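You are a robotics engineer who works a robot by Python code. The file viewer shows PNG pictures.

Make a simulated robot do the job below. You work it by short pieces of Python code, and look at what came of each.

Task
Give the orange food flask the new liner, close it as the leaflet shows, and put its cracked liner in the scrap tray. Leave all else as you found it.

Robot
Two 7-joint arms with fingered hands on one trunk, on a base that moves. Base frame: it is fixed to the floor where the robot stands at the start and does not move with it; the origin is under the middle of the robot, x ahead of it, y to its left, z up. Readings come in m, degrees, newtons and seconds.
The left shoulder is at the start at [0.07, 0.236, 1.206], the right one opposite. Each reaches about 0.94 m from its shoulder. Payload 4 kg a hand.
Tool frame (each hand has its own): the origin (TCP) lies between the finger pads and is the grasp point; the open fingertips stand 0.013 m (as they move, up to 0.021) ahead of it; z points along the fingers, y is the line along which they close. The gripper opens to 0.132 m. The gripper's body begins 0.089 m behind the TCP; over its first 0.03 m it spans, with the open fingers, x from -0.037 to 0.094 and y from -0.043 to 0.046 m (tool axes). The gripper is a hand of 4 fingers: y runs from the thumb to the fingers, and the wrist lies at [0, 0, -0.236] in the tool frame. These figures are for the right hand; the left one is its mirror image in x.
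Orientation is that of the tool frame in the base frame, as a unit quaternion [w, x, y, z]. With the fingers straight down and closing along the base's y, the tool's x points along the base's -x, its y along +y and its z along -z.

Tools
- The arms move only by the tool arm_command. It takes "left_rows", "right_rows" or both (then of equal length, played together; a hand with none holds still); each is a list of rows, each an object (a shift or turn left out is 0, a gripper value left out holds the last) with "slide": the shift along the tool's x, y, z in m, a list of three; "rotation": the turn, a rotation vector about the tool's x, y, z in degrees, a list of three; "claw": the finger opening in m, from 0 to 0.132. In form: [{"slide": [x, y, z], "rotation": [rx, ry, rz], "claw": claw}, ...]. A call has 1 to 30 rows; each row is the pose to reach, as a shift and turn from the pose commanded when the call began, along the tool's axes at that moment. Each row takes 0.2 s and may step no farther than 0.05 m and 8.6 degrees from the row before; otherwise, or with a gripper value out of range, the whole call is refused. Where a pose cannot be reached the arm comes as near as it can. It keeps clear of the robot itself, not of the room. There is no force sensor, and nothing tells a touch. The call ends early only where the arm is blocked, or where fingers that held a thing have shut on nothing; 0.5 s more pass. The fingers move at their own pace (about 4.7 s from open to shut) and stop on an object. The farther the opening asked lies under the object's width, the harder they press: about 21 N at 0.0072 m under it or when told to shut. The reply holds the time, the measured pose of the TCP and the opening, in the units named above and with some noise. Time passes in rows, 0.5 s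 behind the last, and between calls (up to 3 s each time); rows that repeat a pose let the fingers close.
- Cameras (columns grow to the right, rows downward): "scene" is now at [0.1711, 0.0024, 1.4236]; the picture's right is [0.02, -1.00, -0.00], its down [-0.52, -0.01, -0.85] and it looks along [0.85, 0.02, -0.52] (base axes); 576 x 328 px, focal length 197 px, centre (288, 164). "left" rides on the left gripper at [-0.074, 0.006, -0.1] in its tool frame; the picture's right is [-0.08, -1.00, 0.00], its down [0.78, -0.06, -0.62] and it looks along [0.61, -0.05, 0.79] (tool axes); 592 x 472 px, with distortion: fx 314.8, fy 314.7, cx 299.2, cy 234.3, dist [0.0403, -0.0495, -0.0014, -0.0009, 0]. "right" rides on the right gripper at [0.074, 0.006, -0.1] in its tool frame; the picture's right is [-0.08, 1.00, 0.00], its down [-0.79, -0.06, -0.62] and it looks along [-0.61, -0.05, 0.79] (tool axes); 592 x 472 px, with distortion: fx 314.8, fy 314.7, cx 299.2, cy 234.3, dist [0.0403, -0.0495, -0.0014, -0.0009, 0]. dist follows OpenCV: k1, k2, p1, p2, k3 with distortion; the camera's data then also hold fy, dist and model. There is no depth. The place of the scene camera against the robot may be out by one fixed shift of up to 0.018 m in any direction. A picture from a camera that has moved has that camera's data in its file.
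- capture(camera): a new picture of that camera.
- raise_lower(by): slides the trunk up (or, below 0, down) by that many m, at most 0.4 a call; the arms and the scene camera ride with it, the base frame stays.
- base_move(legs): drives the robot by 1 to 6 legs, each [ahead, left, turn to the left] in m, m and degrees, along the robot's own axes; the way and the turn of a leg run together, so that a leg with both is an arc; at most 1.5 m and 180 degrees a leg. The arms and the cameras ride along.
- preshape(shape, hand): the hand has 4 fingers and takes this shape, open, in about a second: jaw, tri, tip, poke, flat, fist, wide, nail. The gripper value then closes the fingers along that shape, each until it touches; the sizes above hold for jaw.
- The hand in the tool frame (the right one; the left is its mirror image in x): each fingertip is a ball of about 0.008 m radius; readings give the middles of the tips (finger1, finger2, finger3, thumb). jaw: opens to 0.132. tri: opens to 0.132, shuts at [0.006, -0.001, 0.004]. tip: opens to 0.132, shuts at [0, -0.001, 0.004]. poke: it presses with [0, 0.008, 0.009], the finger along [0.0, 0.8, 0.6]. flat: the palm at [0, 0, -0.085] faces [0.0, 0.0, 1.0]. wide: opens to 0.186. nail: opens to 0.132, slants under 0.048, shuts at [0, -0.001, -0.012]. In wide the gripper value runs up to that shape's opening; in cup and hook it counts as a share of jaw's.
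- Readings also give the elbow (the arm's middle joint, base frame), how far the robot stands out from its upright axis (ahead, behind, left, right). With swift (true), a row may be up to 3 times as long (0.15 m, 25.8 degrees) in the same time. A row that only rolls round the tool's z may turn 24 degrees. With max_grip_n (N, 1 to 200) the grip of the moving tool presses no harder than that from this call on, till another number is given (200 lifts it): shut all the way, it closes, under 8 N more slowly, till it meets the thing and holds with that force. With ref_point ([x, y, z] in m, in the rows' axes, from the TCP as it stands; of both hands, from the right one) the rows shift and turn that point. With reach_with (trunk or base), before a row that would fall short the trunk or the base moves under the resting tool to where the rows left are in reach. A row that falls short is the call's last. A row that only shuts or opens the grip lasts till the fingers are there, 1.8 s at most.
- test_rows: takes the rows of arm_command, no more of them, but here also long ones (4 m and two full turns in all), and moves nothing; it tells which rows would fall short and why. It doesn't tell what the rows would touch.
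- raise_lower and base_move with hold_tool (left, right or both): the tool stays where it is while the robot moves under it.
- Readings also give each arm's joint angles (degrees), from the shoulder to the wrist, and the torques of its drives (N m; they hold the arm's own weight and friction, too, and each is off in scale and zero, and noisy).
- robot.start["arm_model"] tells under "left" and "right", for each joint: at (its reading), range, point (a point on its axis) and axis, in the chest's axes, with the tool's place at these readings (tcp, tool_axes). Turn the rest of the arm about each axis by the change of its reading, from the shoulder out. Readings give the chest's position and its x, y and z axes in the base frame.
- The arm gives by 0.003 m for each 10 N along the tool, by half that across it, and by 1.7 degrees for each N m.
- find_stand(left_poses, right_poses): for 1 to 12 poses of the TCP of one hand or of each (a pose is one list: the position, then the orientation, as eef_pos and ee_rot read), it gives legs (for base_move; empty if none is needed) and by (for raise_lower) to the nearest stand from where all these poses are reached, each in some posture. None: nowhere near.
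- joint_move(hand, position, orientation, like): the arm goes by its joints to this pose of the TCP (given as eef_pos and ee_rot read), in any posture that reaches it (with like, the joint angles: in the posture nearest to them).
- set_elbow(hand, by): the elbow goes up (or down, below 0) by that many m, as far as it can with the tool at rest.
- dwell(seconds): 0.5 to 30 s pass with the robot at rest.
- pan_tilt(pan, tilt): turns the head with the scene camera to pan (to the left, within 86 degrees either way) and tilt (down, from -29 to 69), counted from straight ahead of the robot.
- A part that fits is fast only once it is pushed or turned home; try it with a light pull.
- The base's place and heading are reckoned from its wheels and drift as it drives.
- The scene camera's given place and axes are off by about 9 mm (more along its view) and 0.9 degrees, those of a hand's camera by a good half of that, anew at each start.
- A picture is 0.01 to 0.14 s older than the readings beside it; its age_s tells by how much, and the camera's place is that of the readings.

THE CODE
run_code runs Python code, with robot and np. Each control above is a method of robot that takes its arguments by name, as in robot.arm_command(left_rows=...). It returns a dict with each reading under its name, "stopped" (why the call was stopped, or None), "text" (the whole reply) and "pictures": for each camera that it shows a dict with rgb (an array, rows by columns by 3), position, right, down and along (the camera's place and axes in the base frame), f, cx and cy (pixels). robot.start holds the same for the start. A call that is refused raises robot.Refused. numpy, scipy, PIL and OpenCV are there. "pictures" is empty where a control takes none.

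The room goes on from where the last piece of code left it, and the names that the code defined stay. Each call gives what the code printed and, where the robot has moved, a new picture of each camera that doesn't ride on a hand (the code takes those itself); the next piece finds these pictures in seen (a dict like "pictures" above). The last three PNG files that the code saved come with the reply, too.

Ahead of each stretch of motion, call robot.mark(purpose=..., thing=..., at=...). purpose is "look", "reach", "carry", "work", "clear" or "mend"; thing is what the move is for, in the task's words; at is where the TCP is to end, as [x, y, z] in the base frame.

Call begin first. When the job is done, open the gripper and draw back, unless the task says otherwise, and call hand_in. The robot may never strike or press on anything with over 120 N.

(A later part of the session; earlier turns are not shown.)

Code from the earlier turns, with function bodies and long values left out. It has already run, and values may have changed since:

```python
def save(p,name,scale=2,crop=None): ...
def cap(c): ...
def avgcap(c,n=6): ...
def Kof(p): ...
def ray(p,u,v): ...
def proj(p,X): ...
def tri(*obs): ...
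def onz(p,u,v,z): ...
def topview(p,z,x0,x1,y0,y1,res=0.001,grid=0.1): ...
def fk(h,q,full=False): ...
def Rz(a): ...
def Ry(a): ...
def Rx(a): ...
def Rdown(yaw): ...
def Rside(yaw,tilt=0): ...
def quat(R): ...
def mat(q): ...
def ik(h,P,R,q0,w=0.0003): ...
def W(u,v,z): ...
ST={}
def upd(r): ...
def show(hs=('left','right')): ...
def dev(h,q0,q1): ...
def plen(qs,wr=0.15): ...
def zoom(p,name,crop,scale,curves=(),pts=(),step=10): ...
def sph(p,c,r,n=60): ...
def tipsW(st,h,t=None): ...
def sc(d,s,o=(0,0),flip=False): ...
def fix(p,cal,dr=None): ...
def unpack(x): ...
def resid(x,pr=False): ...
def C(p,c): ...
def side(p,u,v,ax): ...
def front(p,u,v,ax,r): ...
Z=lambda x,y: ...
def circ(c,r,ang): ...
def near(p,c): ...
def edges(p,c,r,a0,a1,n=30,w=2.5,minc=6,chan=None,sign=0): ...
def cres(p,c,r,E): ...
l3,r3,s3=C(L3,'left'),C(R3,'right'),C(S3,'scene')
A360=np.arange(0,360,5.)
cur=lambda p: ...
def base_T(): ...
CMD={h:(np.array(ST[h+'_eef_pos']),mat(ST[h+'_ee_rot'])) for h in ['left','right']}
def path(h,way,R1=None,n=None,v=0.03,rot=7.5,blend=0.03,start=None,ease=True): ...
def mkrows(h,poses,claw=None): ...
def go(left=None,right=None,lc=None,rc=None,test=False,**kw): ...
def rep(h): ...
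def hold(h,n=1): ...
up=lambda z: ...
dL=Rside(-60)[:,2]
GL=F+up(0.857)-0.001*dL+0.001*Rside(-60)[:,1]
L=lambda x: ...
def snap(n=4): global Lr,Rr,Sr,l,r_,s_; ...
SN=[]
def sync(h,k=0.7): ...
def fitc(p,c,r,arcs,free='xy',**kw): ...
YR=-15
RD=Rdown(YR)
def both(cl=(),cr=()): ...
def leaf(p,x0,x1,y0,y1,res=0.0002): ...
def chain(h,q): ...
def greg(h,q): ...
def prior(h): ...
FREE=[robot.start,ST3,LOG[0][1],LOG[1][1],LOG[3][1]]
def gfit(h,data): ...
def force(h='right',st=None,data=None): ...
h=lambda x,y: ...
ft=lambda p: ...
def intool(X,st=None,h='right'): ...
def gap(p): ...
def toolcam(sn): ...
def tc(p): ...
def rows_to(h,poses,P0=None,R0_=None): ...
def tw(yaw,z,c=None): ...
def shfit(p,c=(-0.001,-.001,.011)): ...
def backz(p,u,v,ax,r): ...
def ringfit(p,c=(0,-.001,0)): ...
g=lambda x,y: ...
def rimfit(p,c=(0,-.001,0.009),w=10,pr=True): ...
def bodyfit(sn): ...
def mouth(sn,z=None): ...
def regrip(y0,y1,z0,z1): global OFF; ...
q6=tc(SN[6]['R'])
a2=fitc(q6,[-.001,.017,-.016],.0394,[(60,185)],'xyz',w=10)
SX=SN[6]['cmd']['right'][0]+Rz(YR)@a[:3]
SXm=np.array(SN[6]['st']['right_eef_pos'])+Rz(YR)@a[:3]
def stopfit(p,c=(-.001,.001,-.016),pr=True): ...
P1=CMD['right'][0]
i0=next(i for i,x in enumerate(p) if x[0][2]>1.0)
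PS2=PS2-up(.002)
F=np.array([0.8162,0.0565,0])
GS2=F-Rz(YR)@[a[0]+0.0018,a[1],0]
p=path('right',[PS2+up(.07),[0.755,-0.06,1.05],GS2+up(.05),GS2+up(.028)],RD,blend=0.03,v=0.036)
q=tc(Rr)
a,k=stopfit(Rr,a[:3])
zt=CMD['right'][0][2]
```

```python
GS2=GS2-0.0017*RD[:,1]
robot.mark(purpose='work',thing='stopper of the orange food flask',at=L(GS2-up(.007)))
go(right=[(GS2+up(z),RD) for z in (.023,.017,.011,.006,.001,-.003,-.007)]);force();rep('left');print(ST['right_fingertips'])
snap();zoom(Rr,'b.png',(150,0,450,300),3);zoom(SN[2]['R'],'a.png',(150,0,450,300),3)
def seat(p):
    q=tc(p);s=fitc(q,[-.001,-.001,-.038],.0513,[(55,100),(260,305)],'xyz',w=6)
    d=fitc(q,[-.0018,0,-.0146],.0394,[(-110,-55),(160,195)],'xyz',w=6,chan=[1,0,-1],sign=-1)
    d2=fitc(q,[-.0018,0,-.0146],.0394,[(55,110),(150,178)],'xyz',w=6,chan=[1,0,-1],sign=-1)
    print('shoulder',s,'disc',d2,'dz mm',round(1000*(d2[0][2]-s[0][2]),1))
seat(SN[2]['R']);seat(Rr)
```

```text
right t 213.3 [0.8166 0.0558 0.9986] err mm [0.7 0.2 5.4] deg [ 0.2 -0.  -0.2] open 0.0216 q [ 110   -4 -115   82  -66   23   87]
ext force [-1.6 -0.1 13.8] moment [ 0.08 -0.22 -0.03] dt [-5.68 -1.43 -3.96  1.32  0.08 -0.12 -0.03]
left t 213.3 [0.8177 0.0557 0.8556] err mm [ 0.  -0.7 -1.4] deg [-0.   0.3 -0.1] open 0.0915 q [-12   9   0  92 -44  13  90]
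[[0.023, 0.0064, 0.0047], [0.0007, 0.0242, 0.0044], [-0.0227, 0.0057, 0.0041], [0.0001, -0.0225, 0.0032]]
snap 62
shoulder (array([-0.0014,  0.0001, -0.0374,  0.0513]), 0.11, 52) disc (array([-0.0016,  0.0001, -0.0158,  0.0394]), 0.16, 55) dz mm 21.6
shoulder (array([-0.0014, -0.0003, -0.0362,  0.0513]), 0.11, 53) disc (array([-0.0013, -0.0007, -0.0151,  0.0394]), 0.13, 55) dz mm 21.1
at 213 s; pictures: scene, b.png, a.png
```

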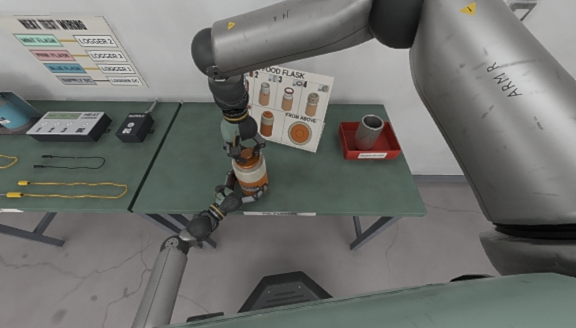

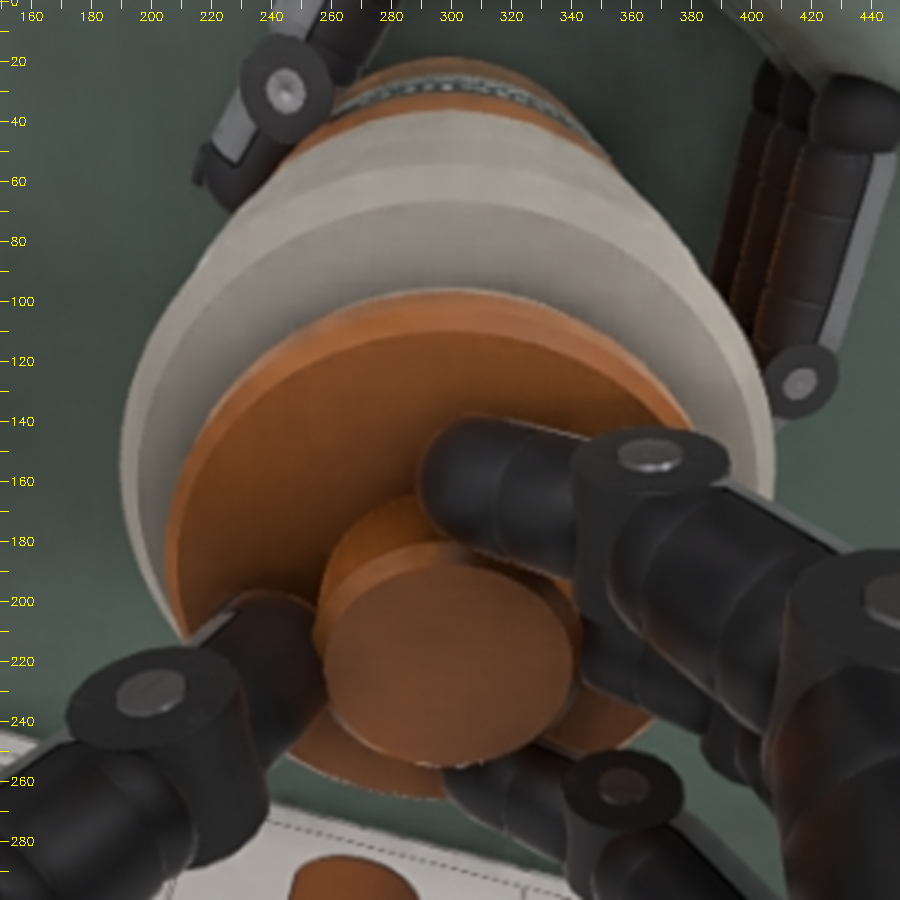

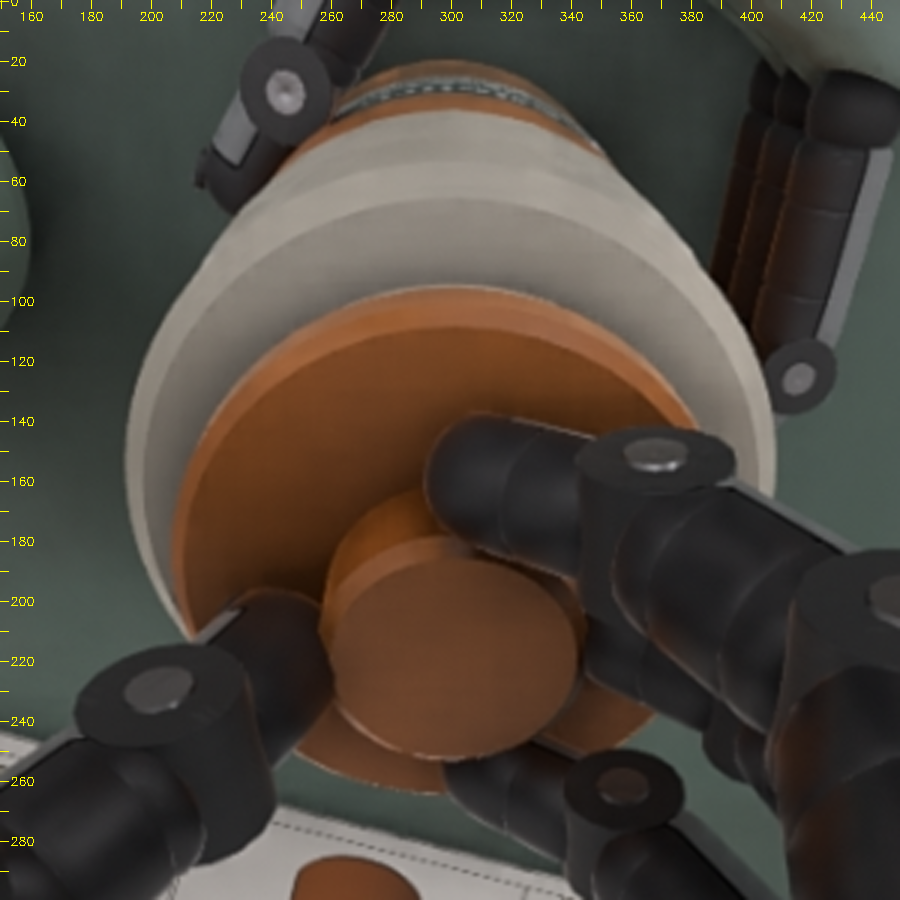

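```python
robot.mark(purpose='work',thing='stopper of the orange food flask',at=L(GS2+up(.002)))
go(right=[(GS2+up(z),RD) for z in (-.002,.0005,.002)]);force();rep('left')
snap();seat(Rr);zoom(Rr,'b.png',(150,0,450,300),3)
```

```text
right t 214.2 [0.8159 0.0548 1.0005] err mm [-0.  -0.8 -1.7] deg [ 0.2  0.1 -0.1] open 0.0213 q [ 110   -4 -116   83  -65   24   88]
ext force [ 1.2  1.4 -3.7] moment [-0.16  0.2  -0.01] dt [ 1.4   0.99  0.78 -0.17 -0.31 -0.01 -0.01]
left t 214.2 [0.8179 0.0554 0.8558] err mm [ 0.2 -1.  -1.2] deg [-0.1  0.2 -0.1] open 0.0914 q [-12   9   0  93 -44  13  90]
snap 63
shoulder (array([-0.0013, -0.0002, -0.0365,  0.0513]), 0.1, 51) disc (array([-0.0017, -0.0002, -0.0148,  0.0394]), 0.14, 55) dz mm 21.7
at 214 s; pictures: scene, b.png
```

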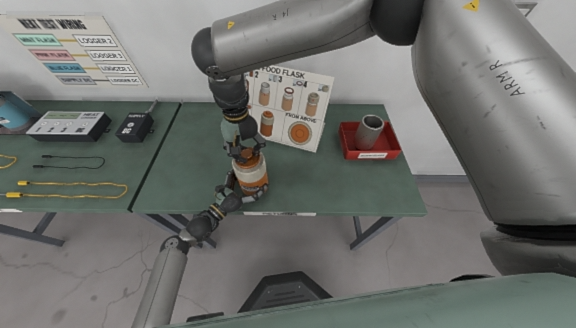

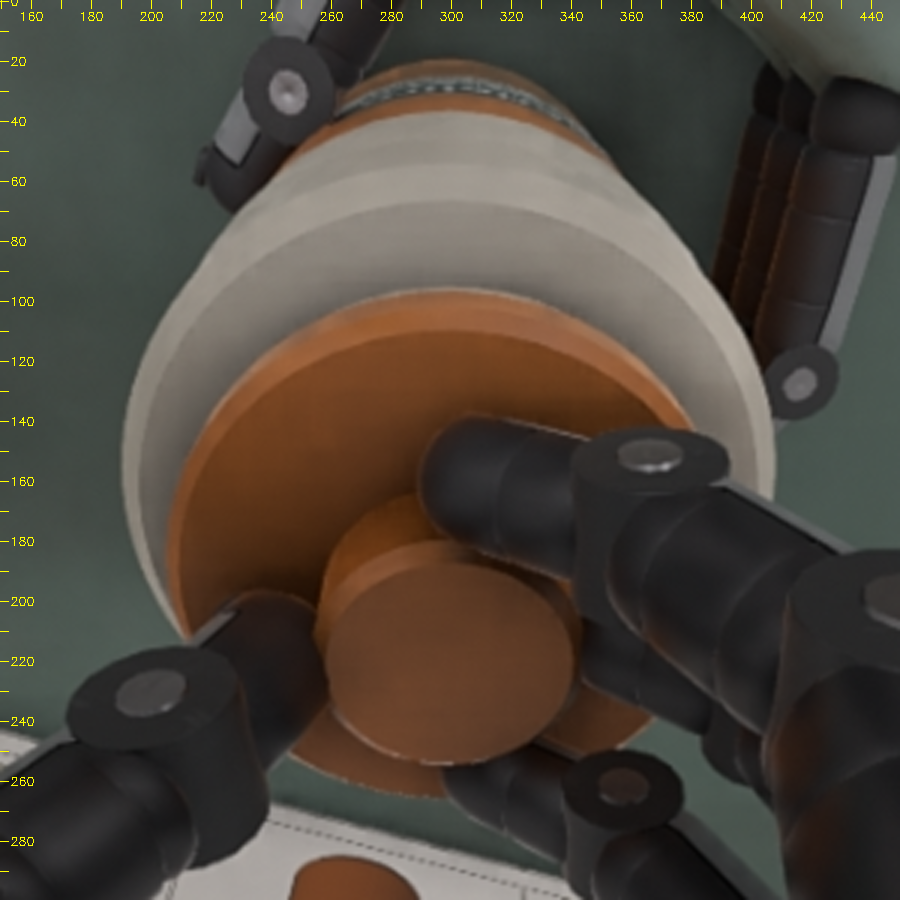

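```python
ER=np.array([0.725,-0.045,1.13]);EL=GL-0.17*dL+up(0.10)
robot.mark(purpose='clear',thing='stopper of the orange food flask',at=L(ER))
go(right=[(GS2+up(.001),RD)]*2,rc=[None,0.062])
robot.mark(purpose='clear',thing='orange food flask',at=L(EL))
pR=path('right',[GS2+up(.07),ER],Rdown(-5),blend=0.04,v=0.028)
go(left=hold('left'),right=pR,lc=0.132,rc=[None,None,0.132])
assert ST['left_opening']>0.128
go(left=path('left',[GL-0.10*dL+up(.005),EL],blend=0.03,v=0.026))
snap(8);l_=l
zoom(l,'a.png',(0,0,592,472),2,step=20);save(Rr['rgb'][::-1,::-1],'b.png',2);zoom(s_,'c.png',(190,50,430,230),5)
```

```text
right t 216.2 [0.8158 0.0545 1.001 ] err mm [-0.1 -1.1 -0.2] deg [ 0.1  0.1 -0.1] open 0.0649 q [ 110   -4 -116   83  -65   24   88]
left t 219.2 [0.8177 0.0552 0.8558] err mm [ 0.  -1.2 -1.2] deg [ 0.   0.2 -0. ] open 0.1316 q [-12   9   0  92 -44  13  90]
right t 219.2 [ 0.7257 -0.0446  1.1281] err mm [ 0.7  0.4 -1.9] deg [-0.  -0.2 -0. ] open 0.1323 q [ 130   18 -112  111  -68   32   82]
left t 221.8 [0.7311 0.2034 0.9563] err mm [-1.6 -0.2 -0.7] deg [ 0.   0.2 -0. ] open 0.1316 q [-36  18  21 121 -51  21 106]
snap 64
at 222 s; pictures: scene, a.png, b.png, c.png
```

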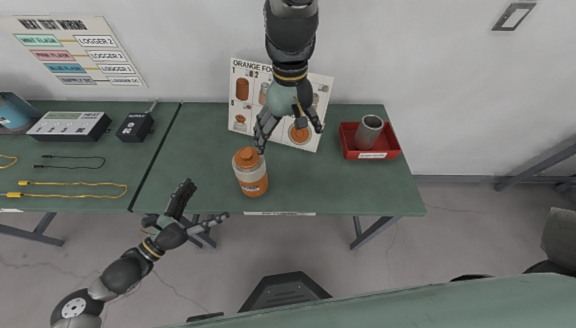

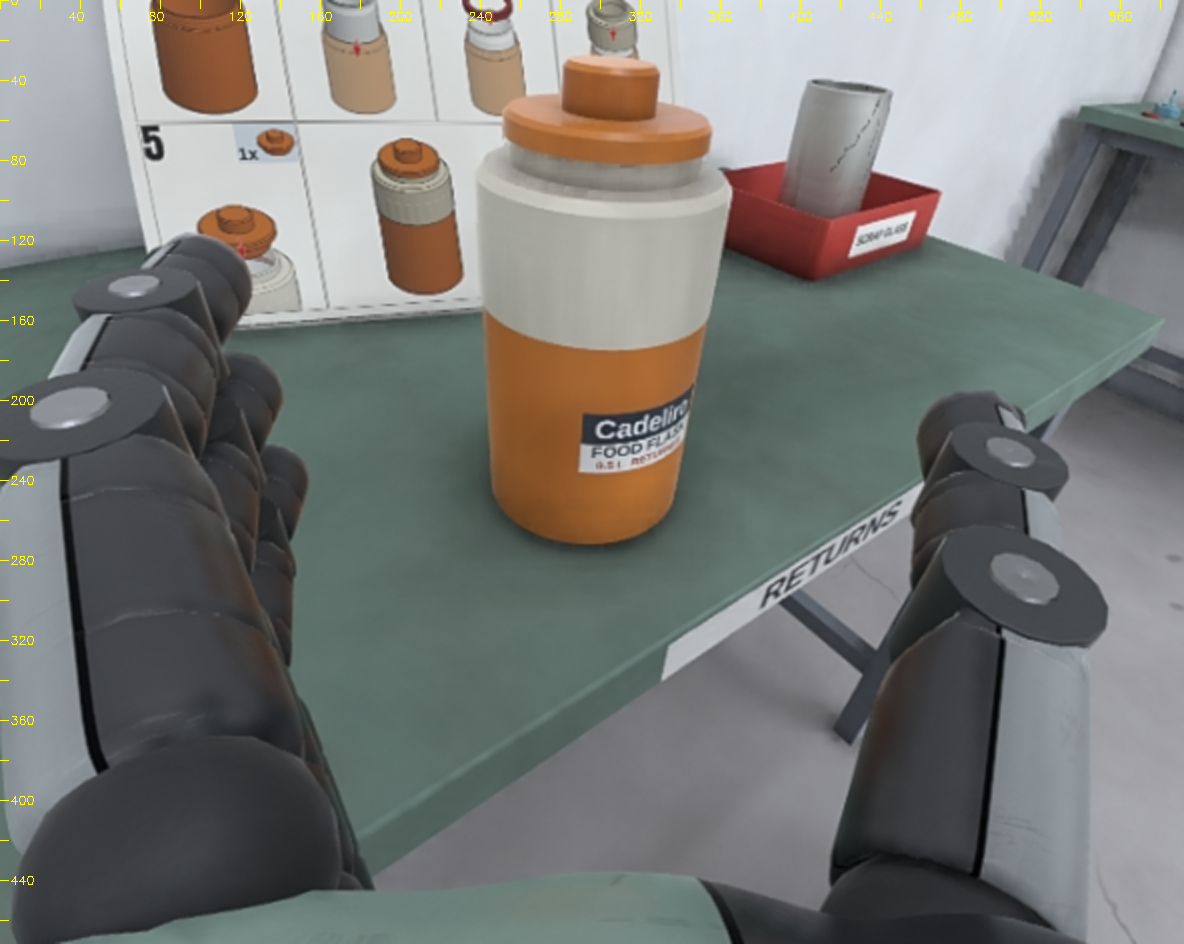

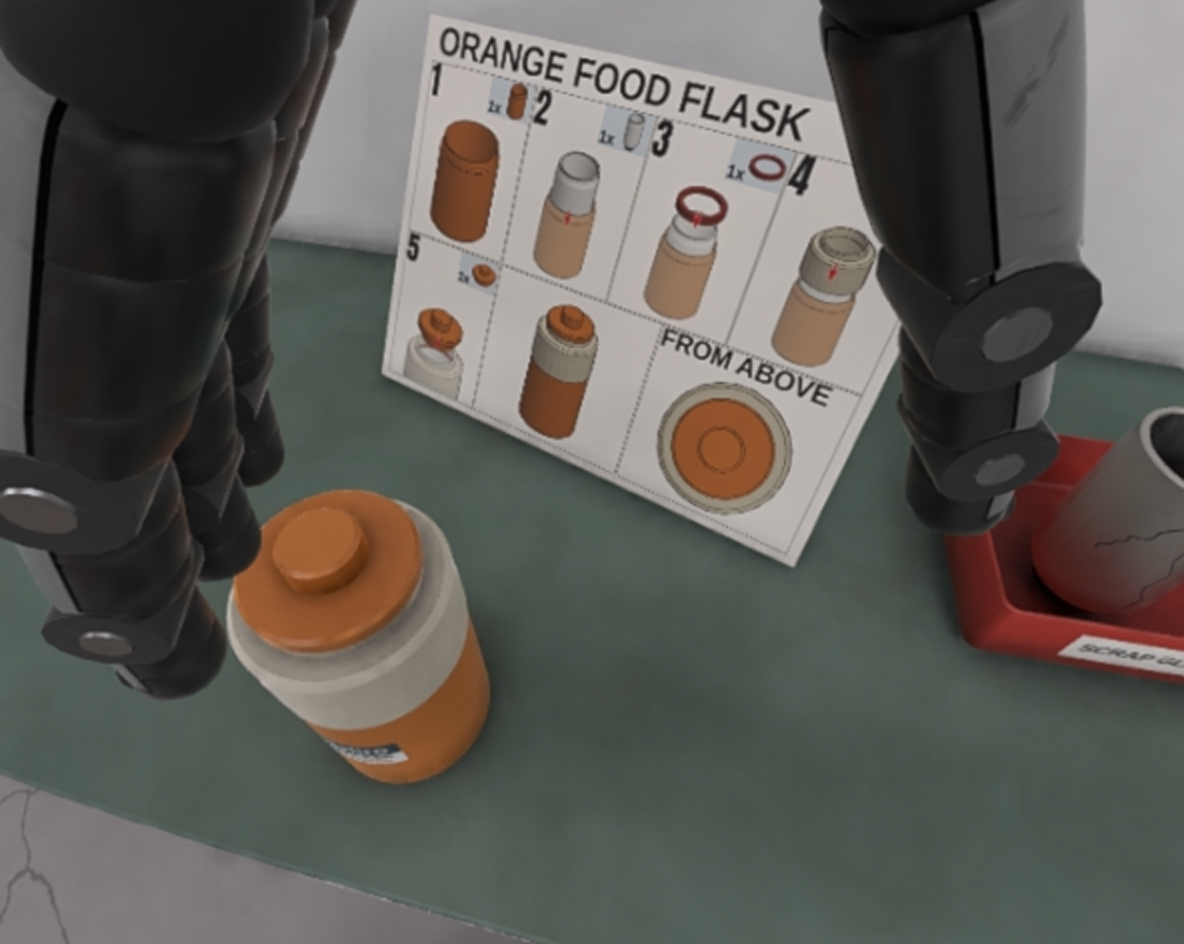

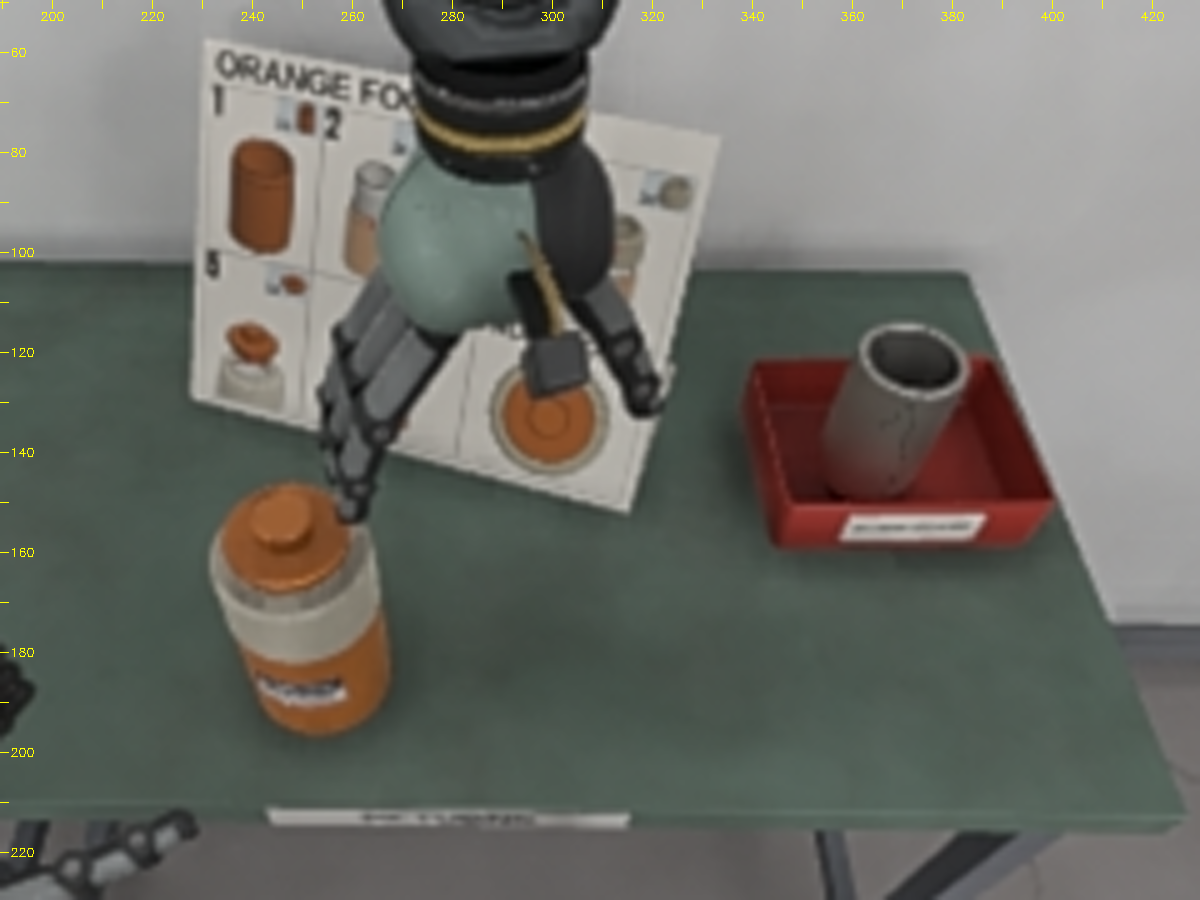

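```python
for nm,q in (('start',l3),('end',l)):
    b=fitc(q,F+up(.8053),.0512,[(-60,60)],'xy',w=5,chan=[1,0,-1],sign=-1)[0]
    print(nm,b[:2],'shoulder bottom',fitc(q,np.r_[b[:2],.9129],.0517,[(-60,60)],'z',w=4)[0][2].round(4),'stopper underside',fitc(q,np.r_[b[:2],.9767],.0394,[(-60,60)],'z',w=4)[0][2].round(4))
```

```text
start [0.8174 0.0553] shoulder bottom 0.9131 stopper underside 0.9768
end [0.8148 0.0544] shoulder bottom 0.9128 stopper underside 0.9763
at 222 s; pictures: none, as the robot has not moved
```

Request:
hand_in()

```text
Handed in.
```

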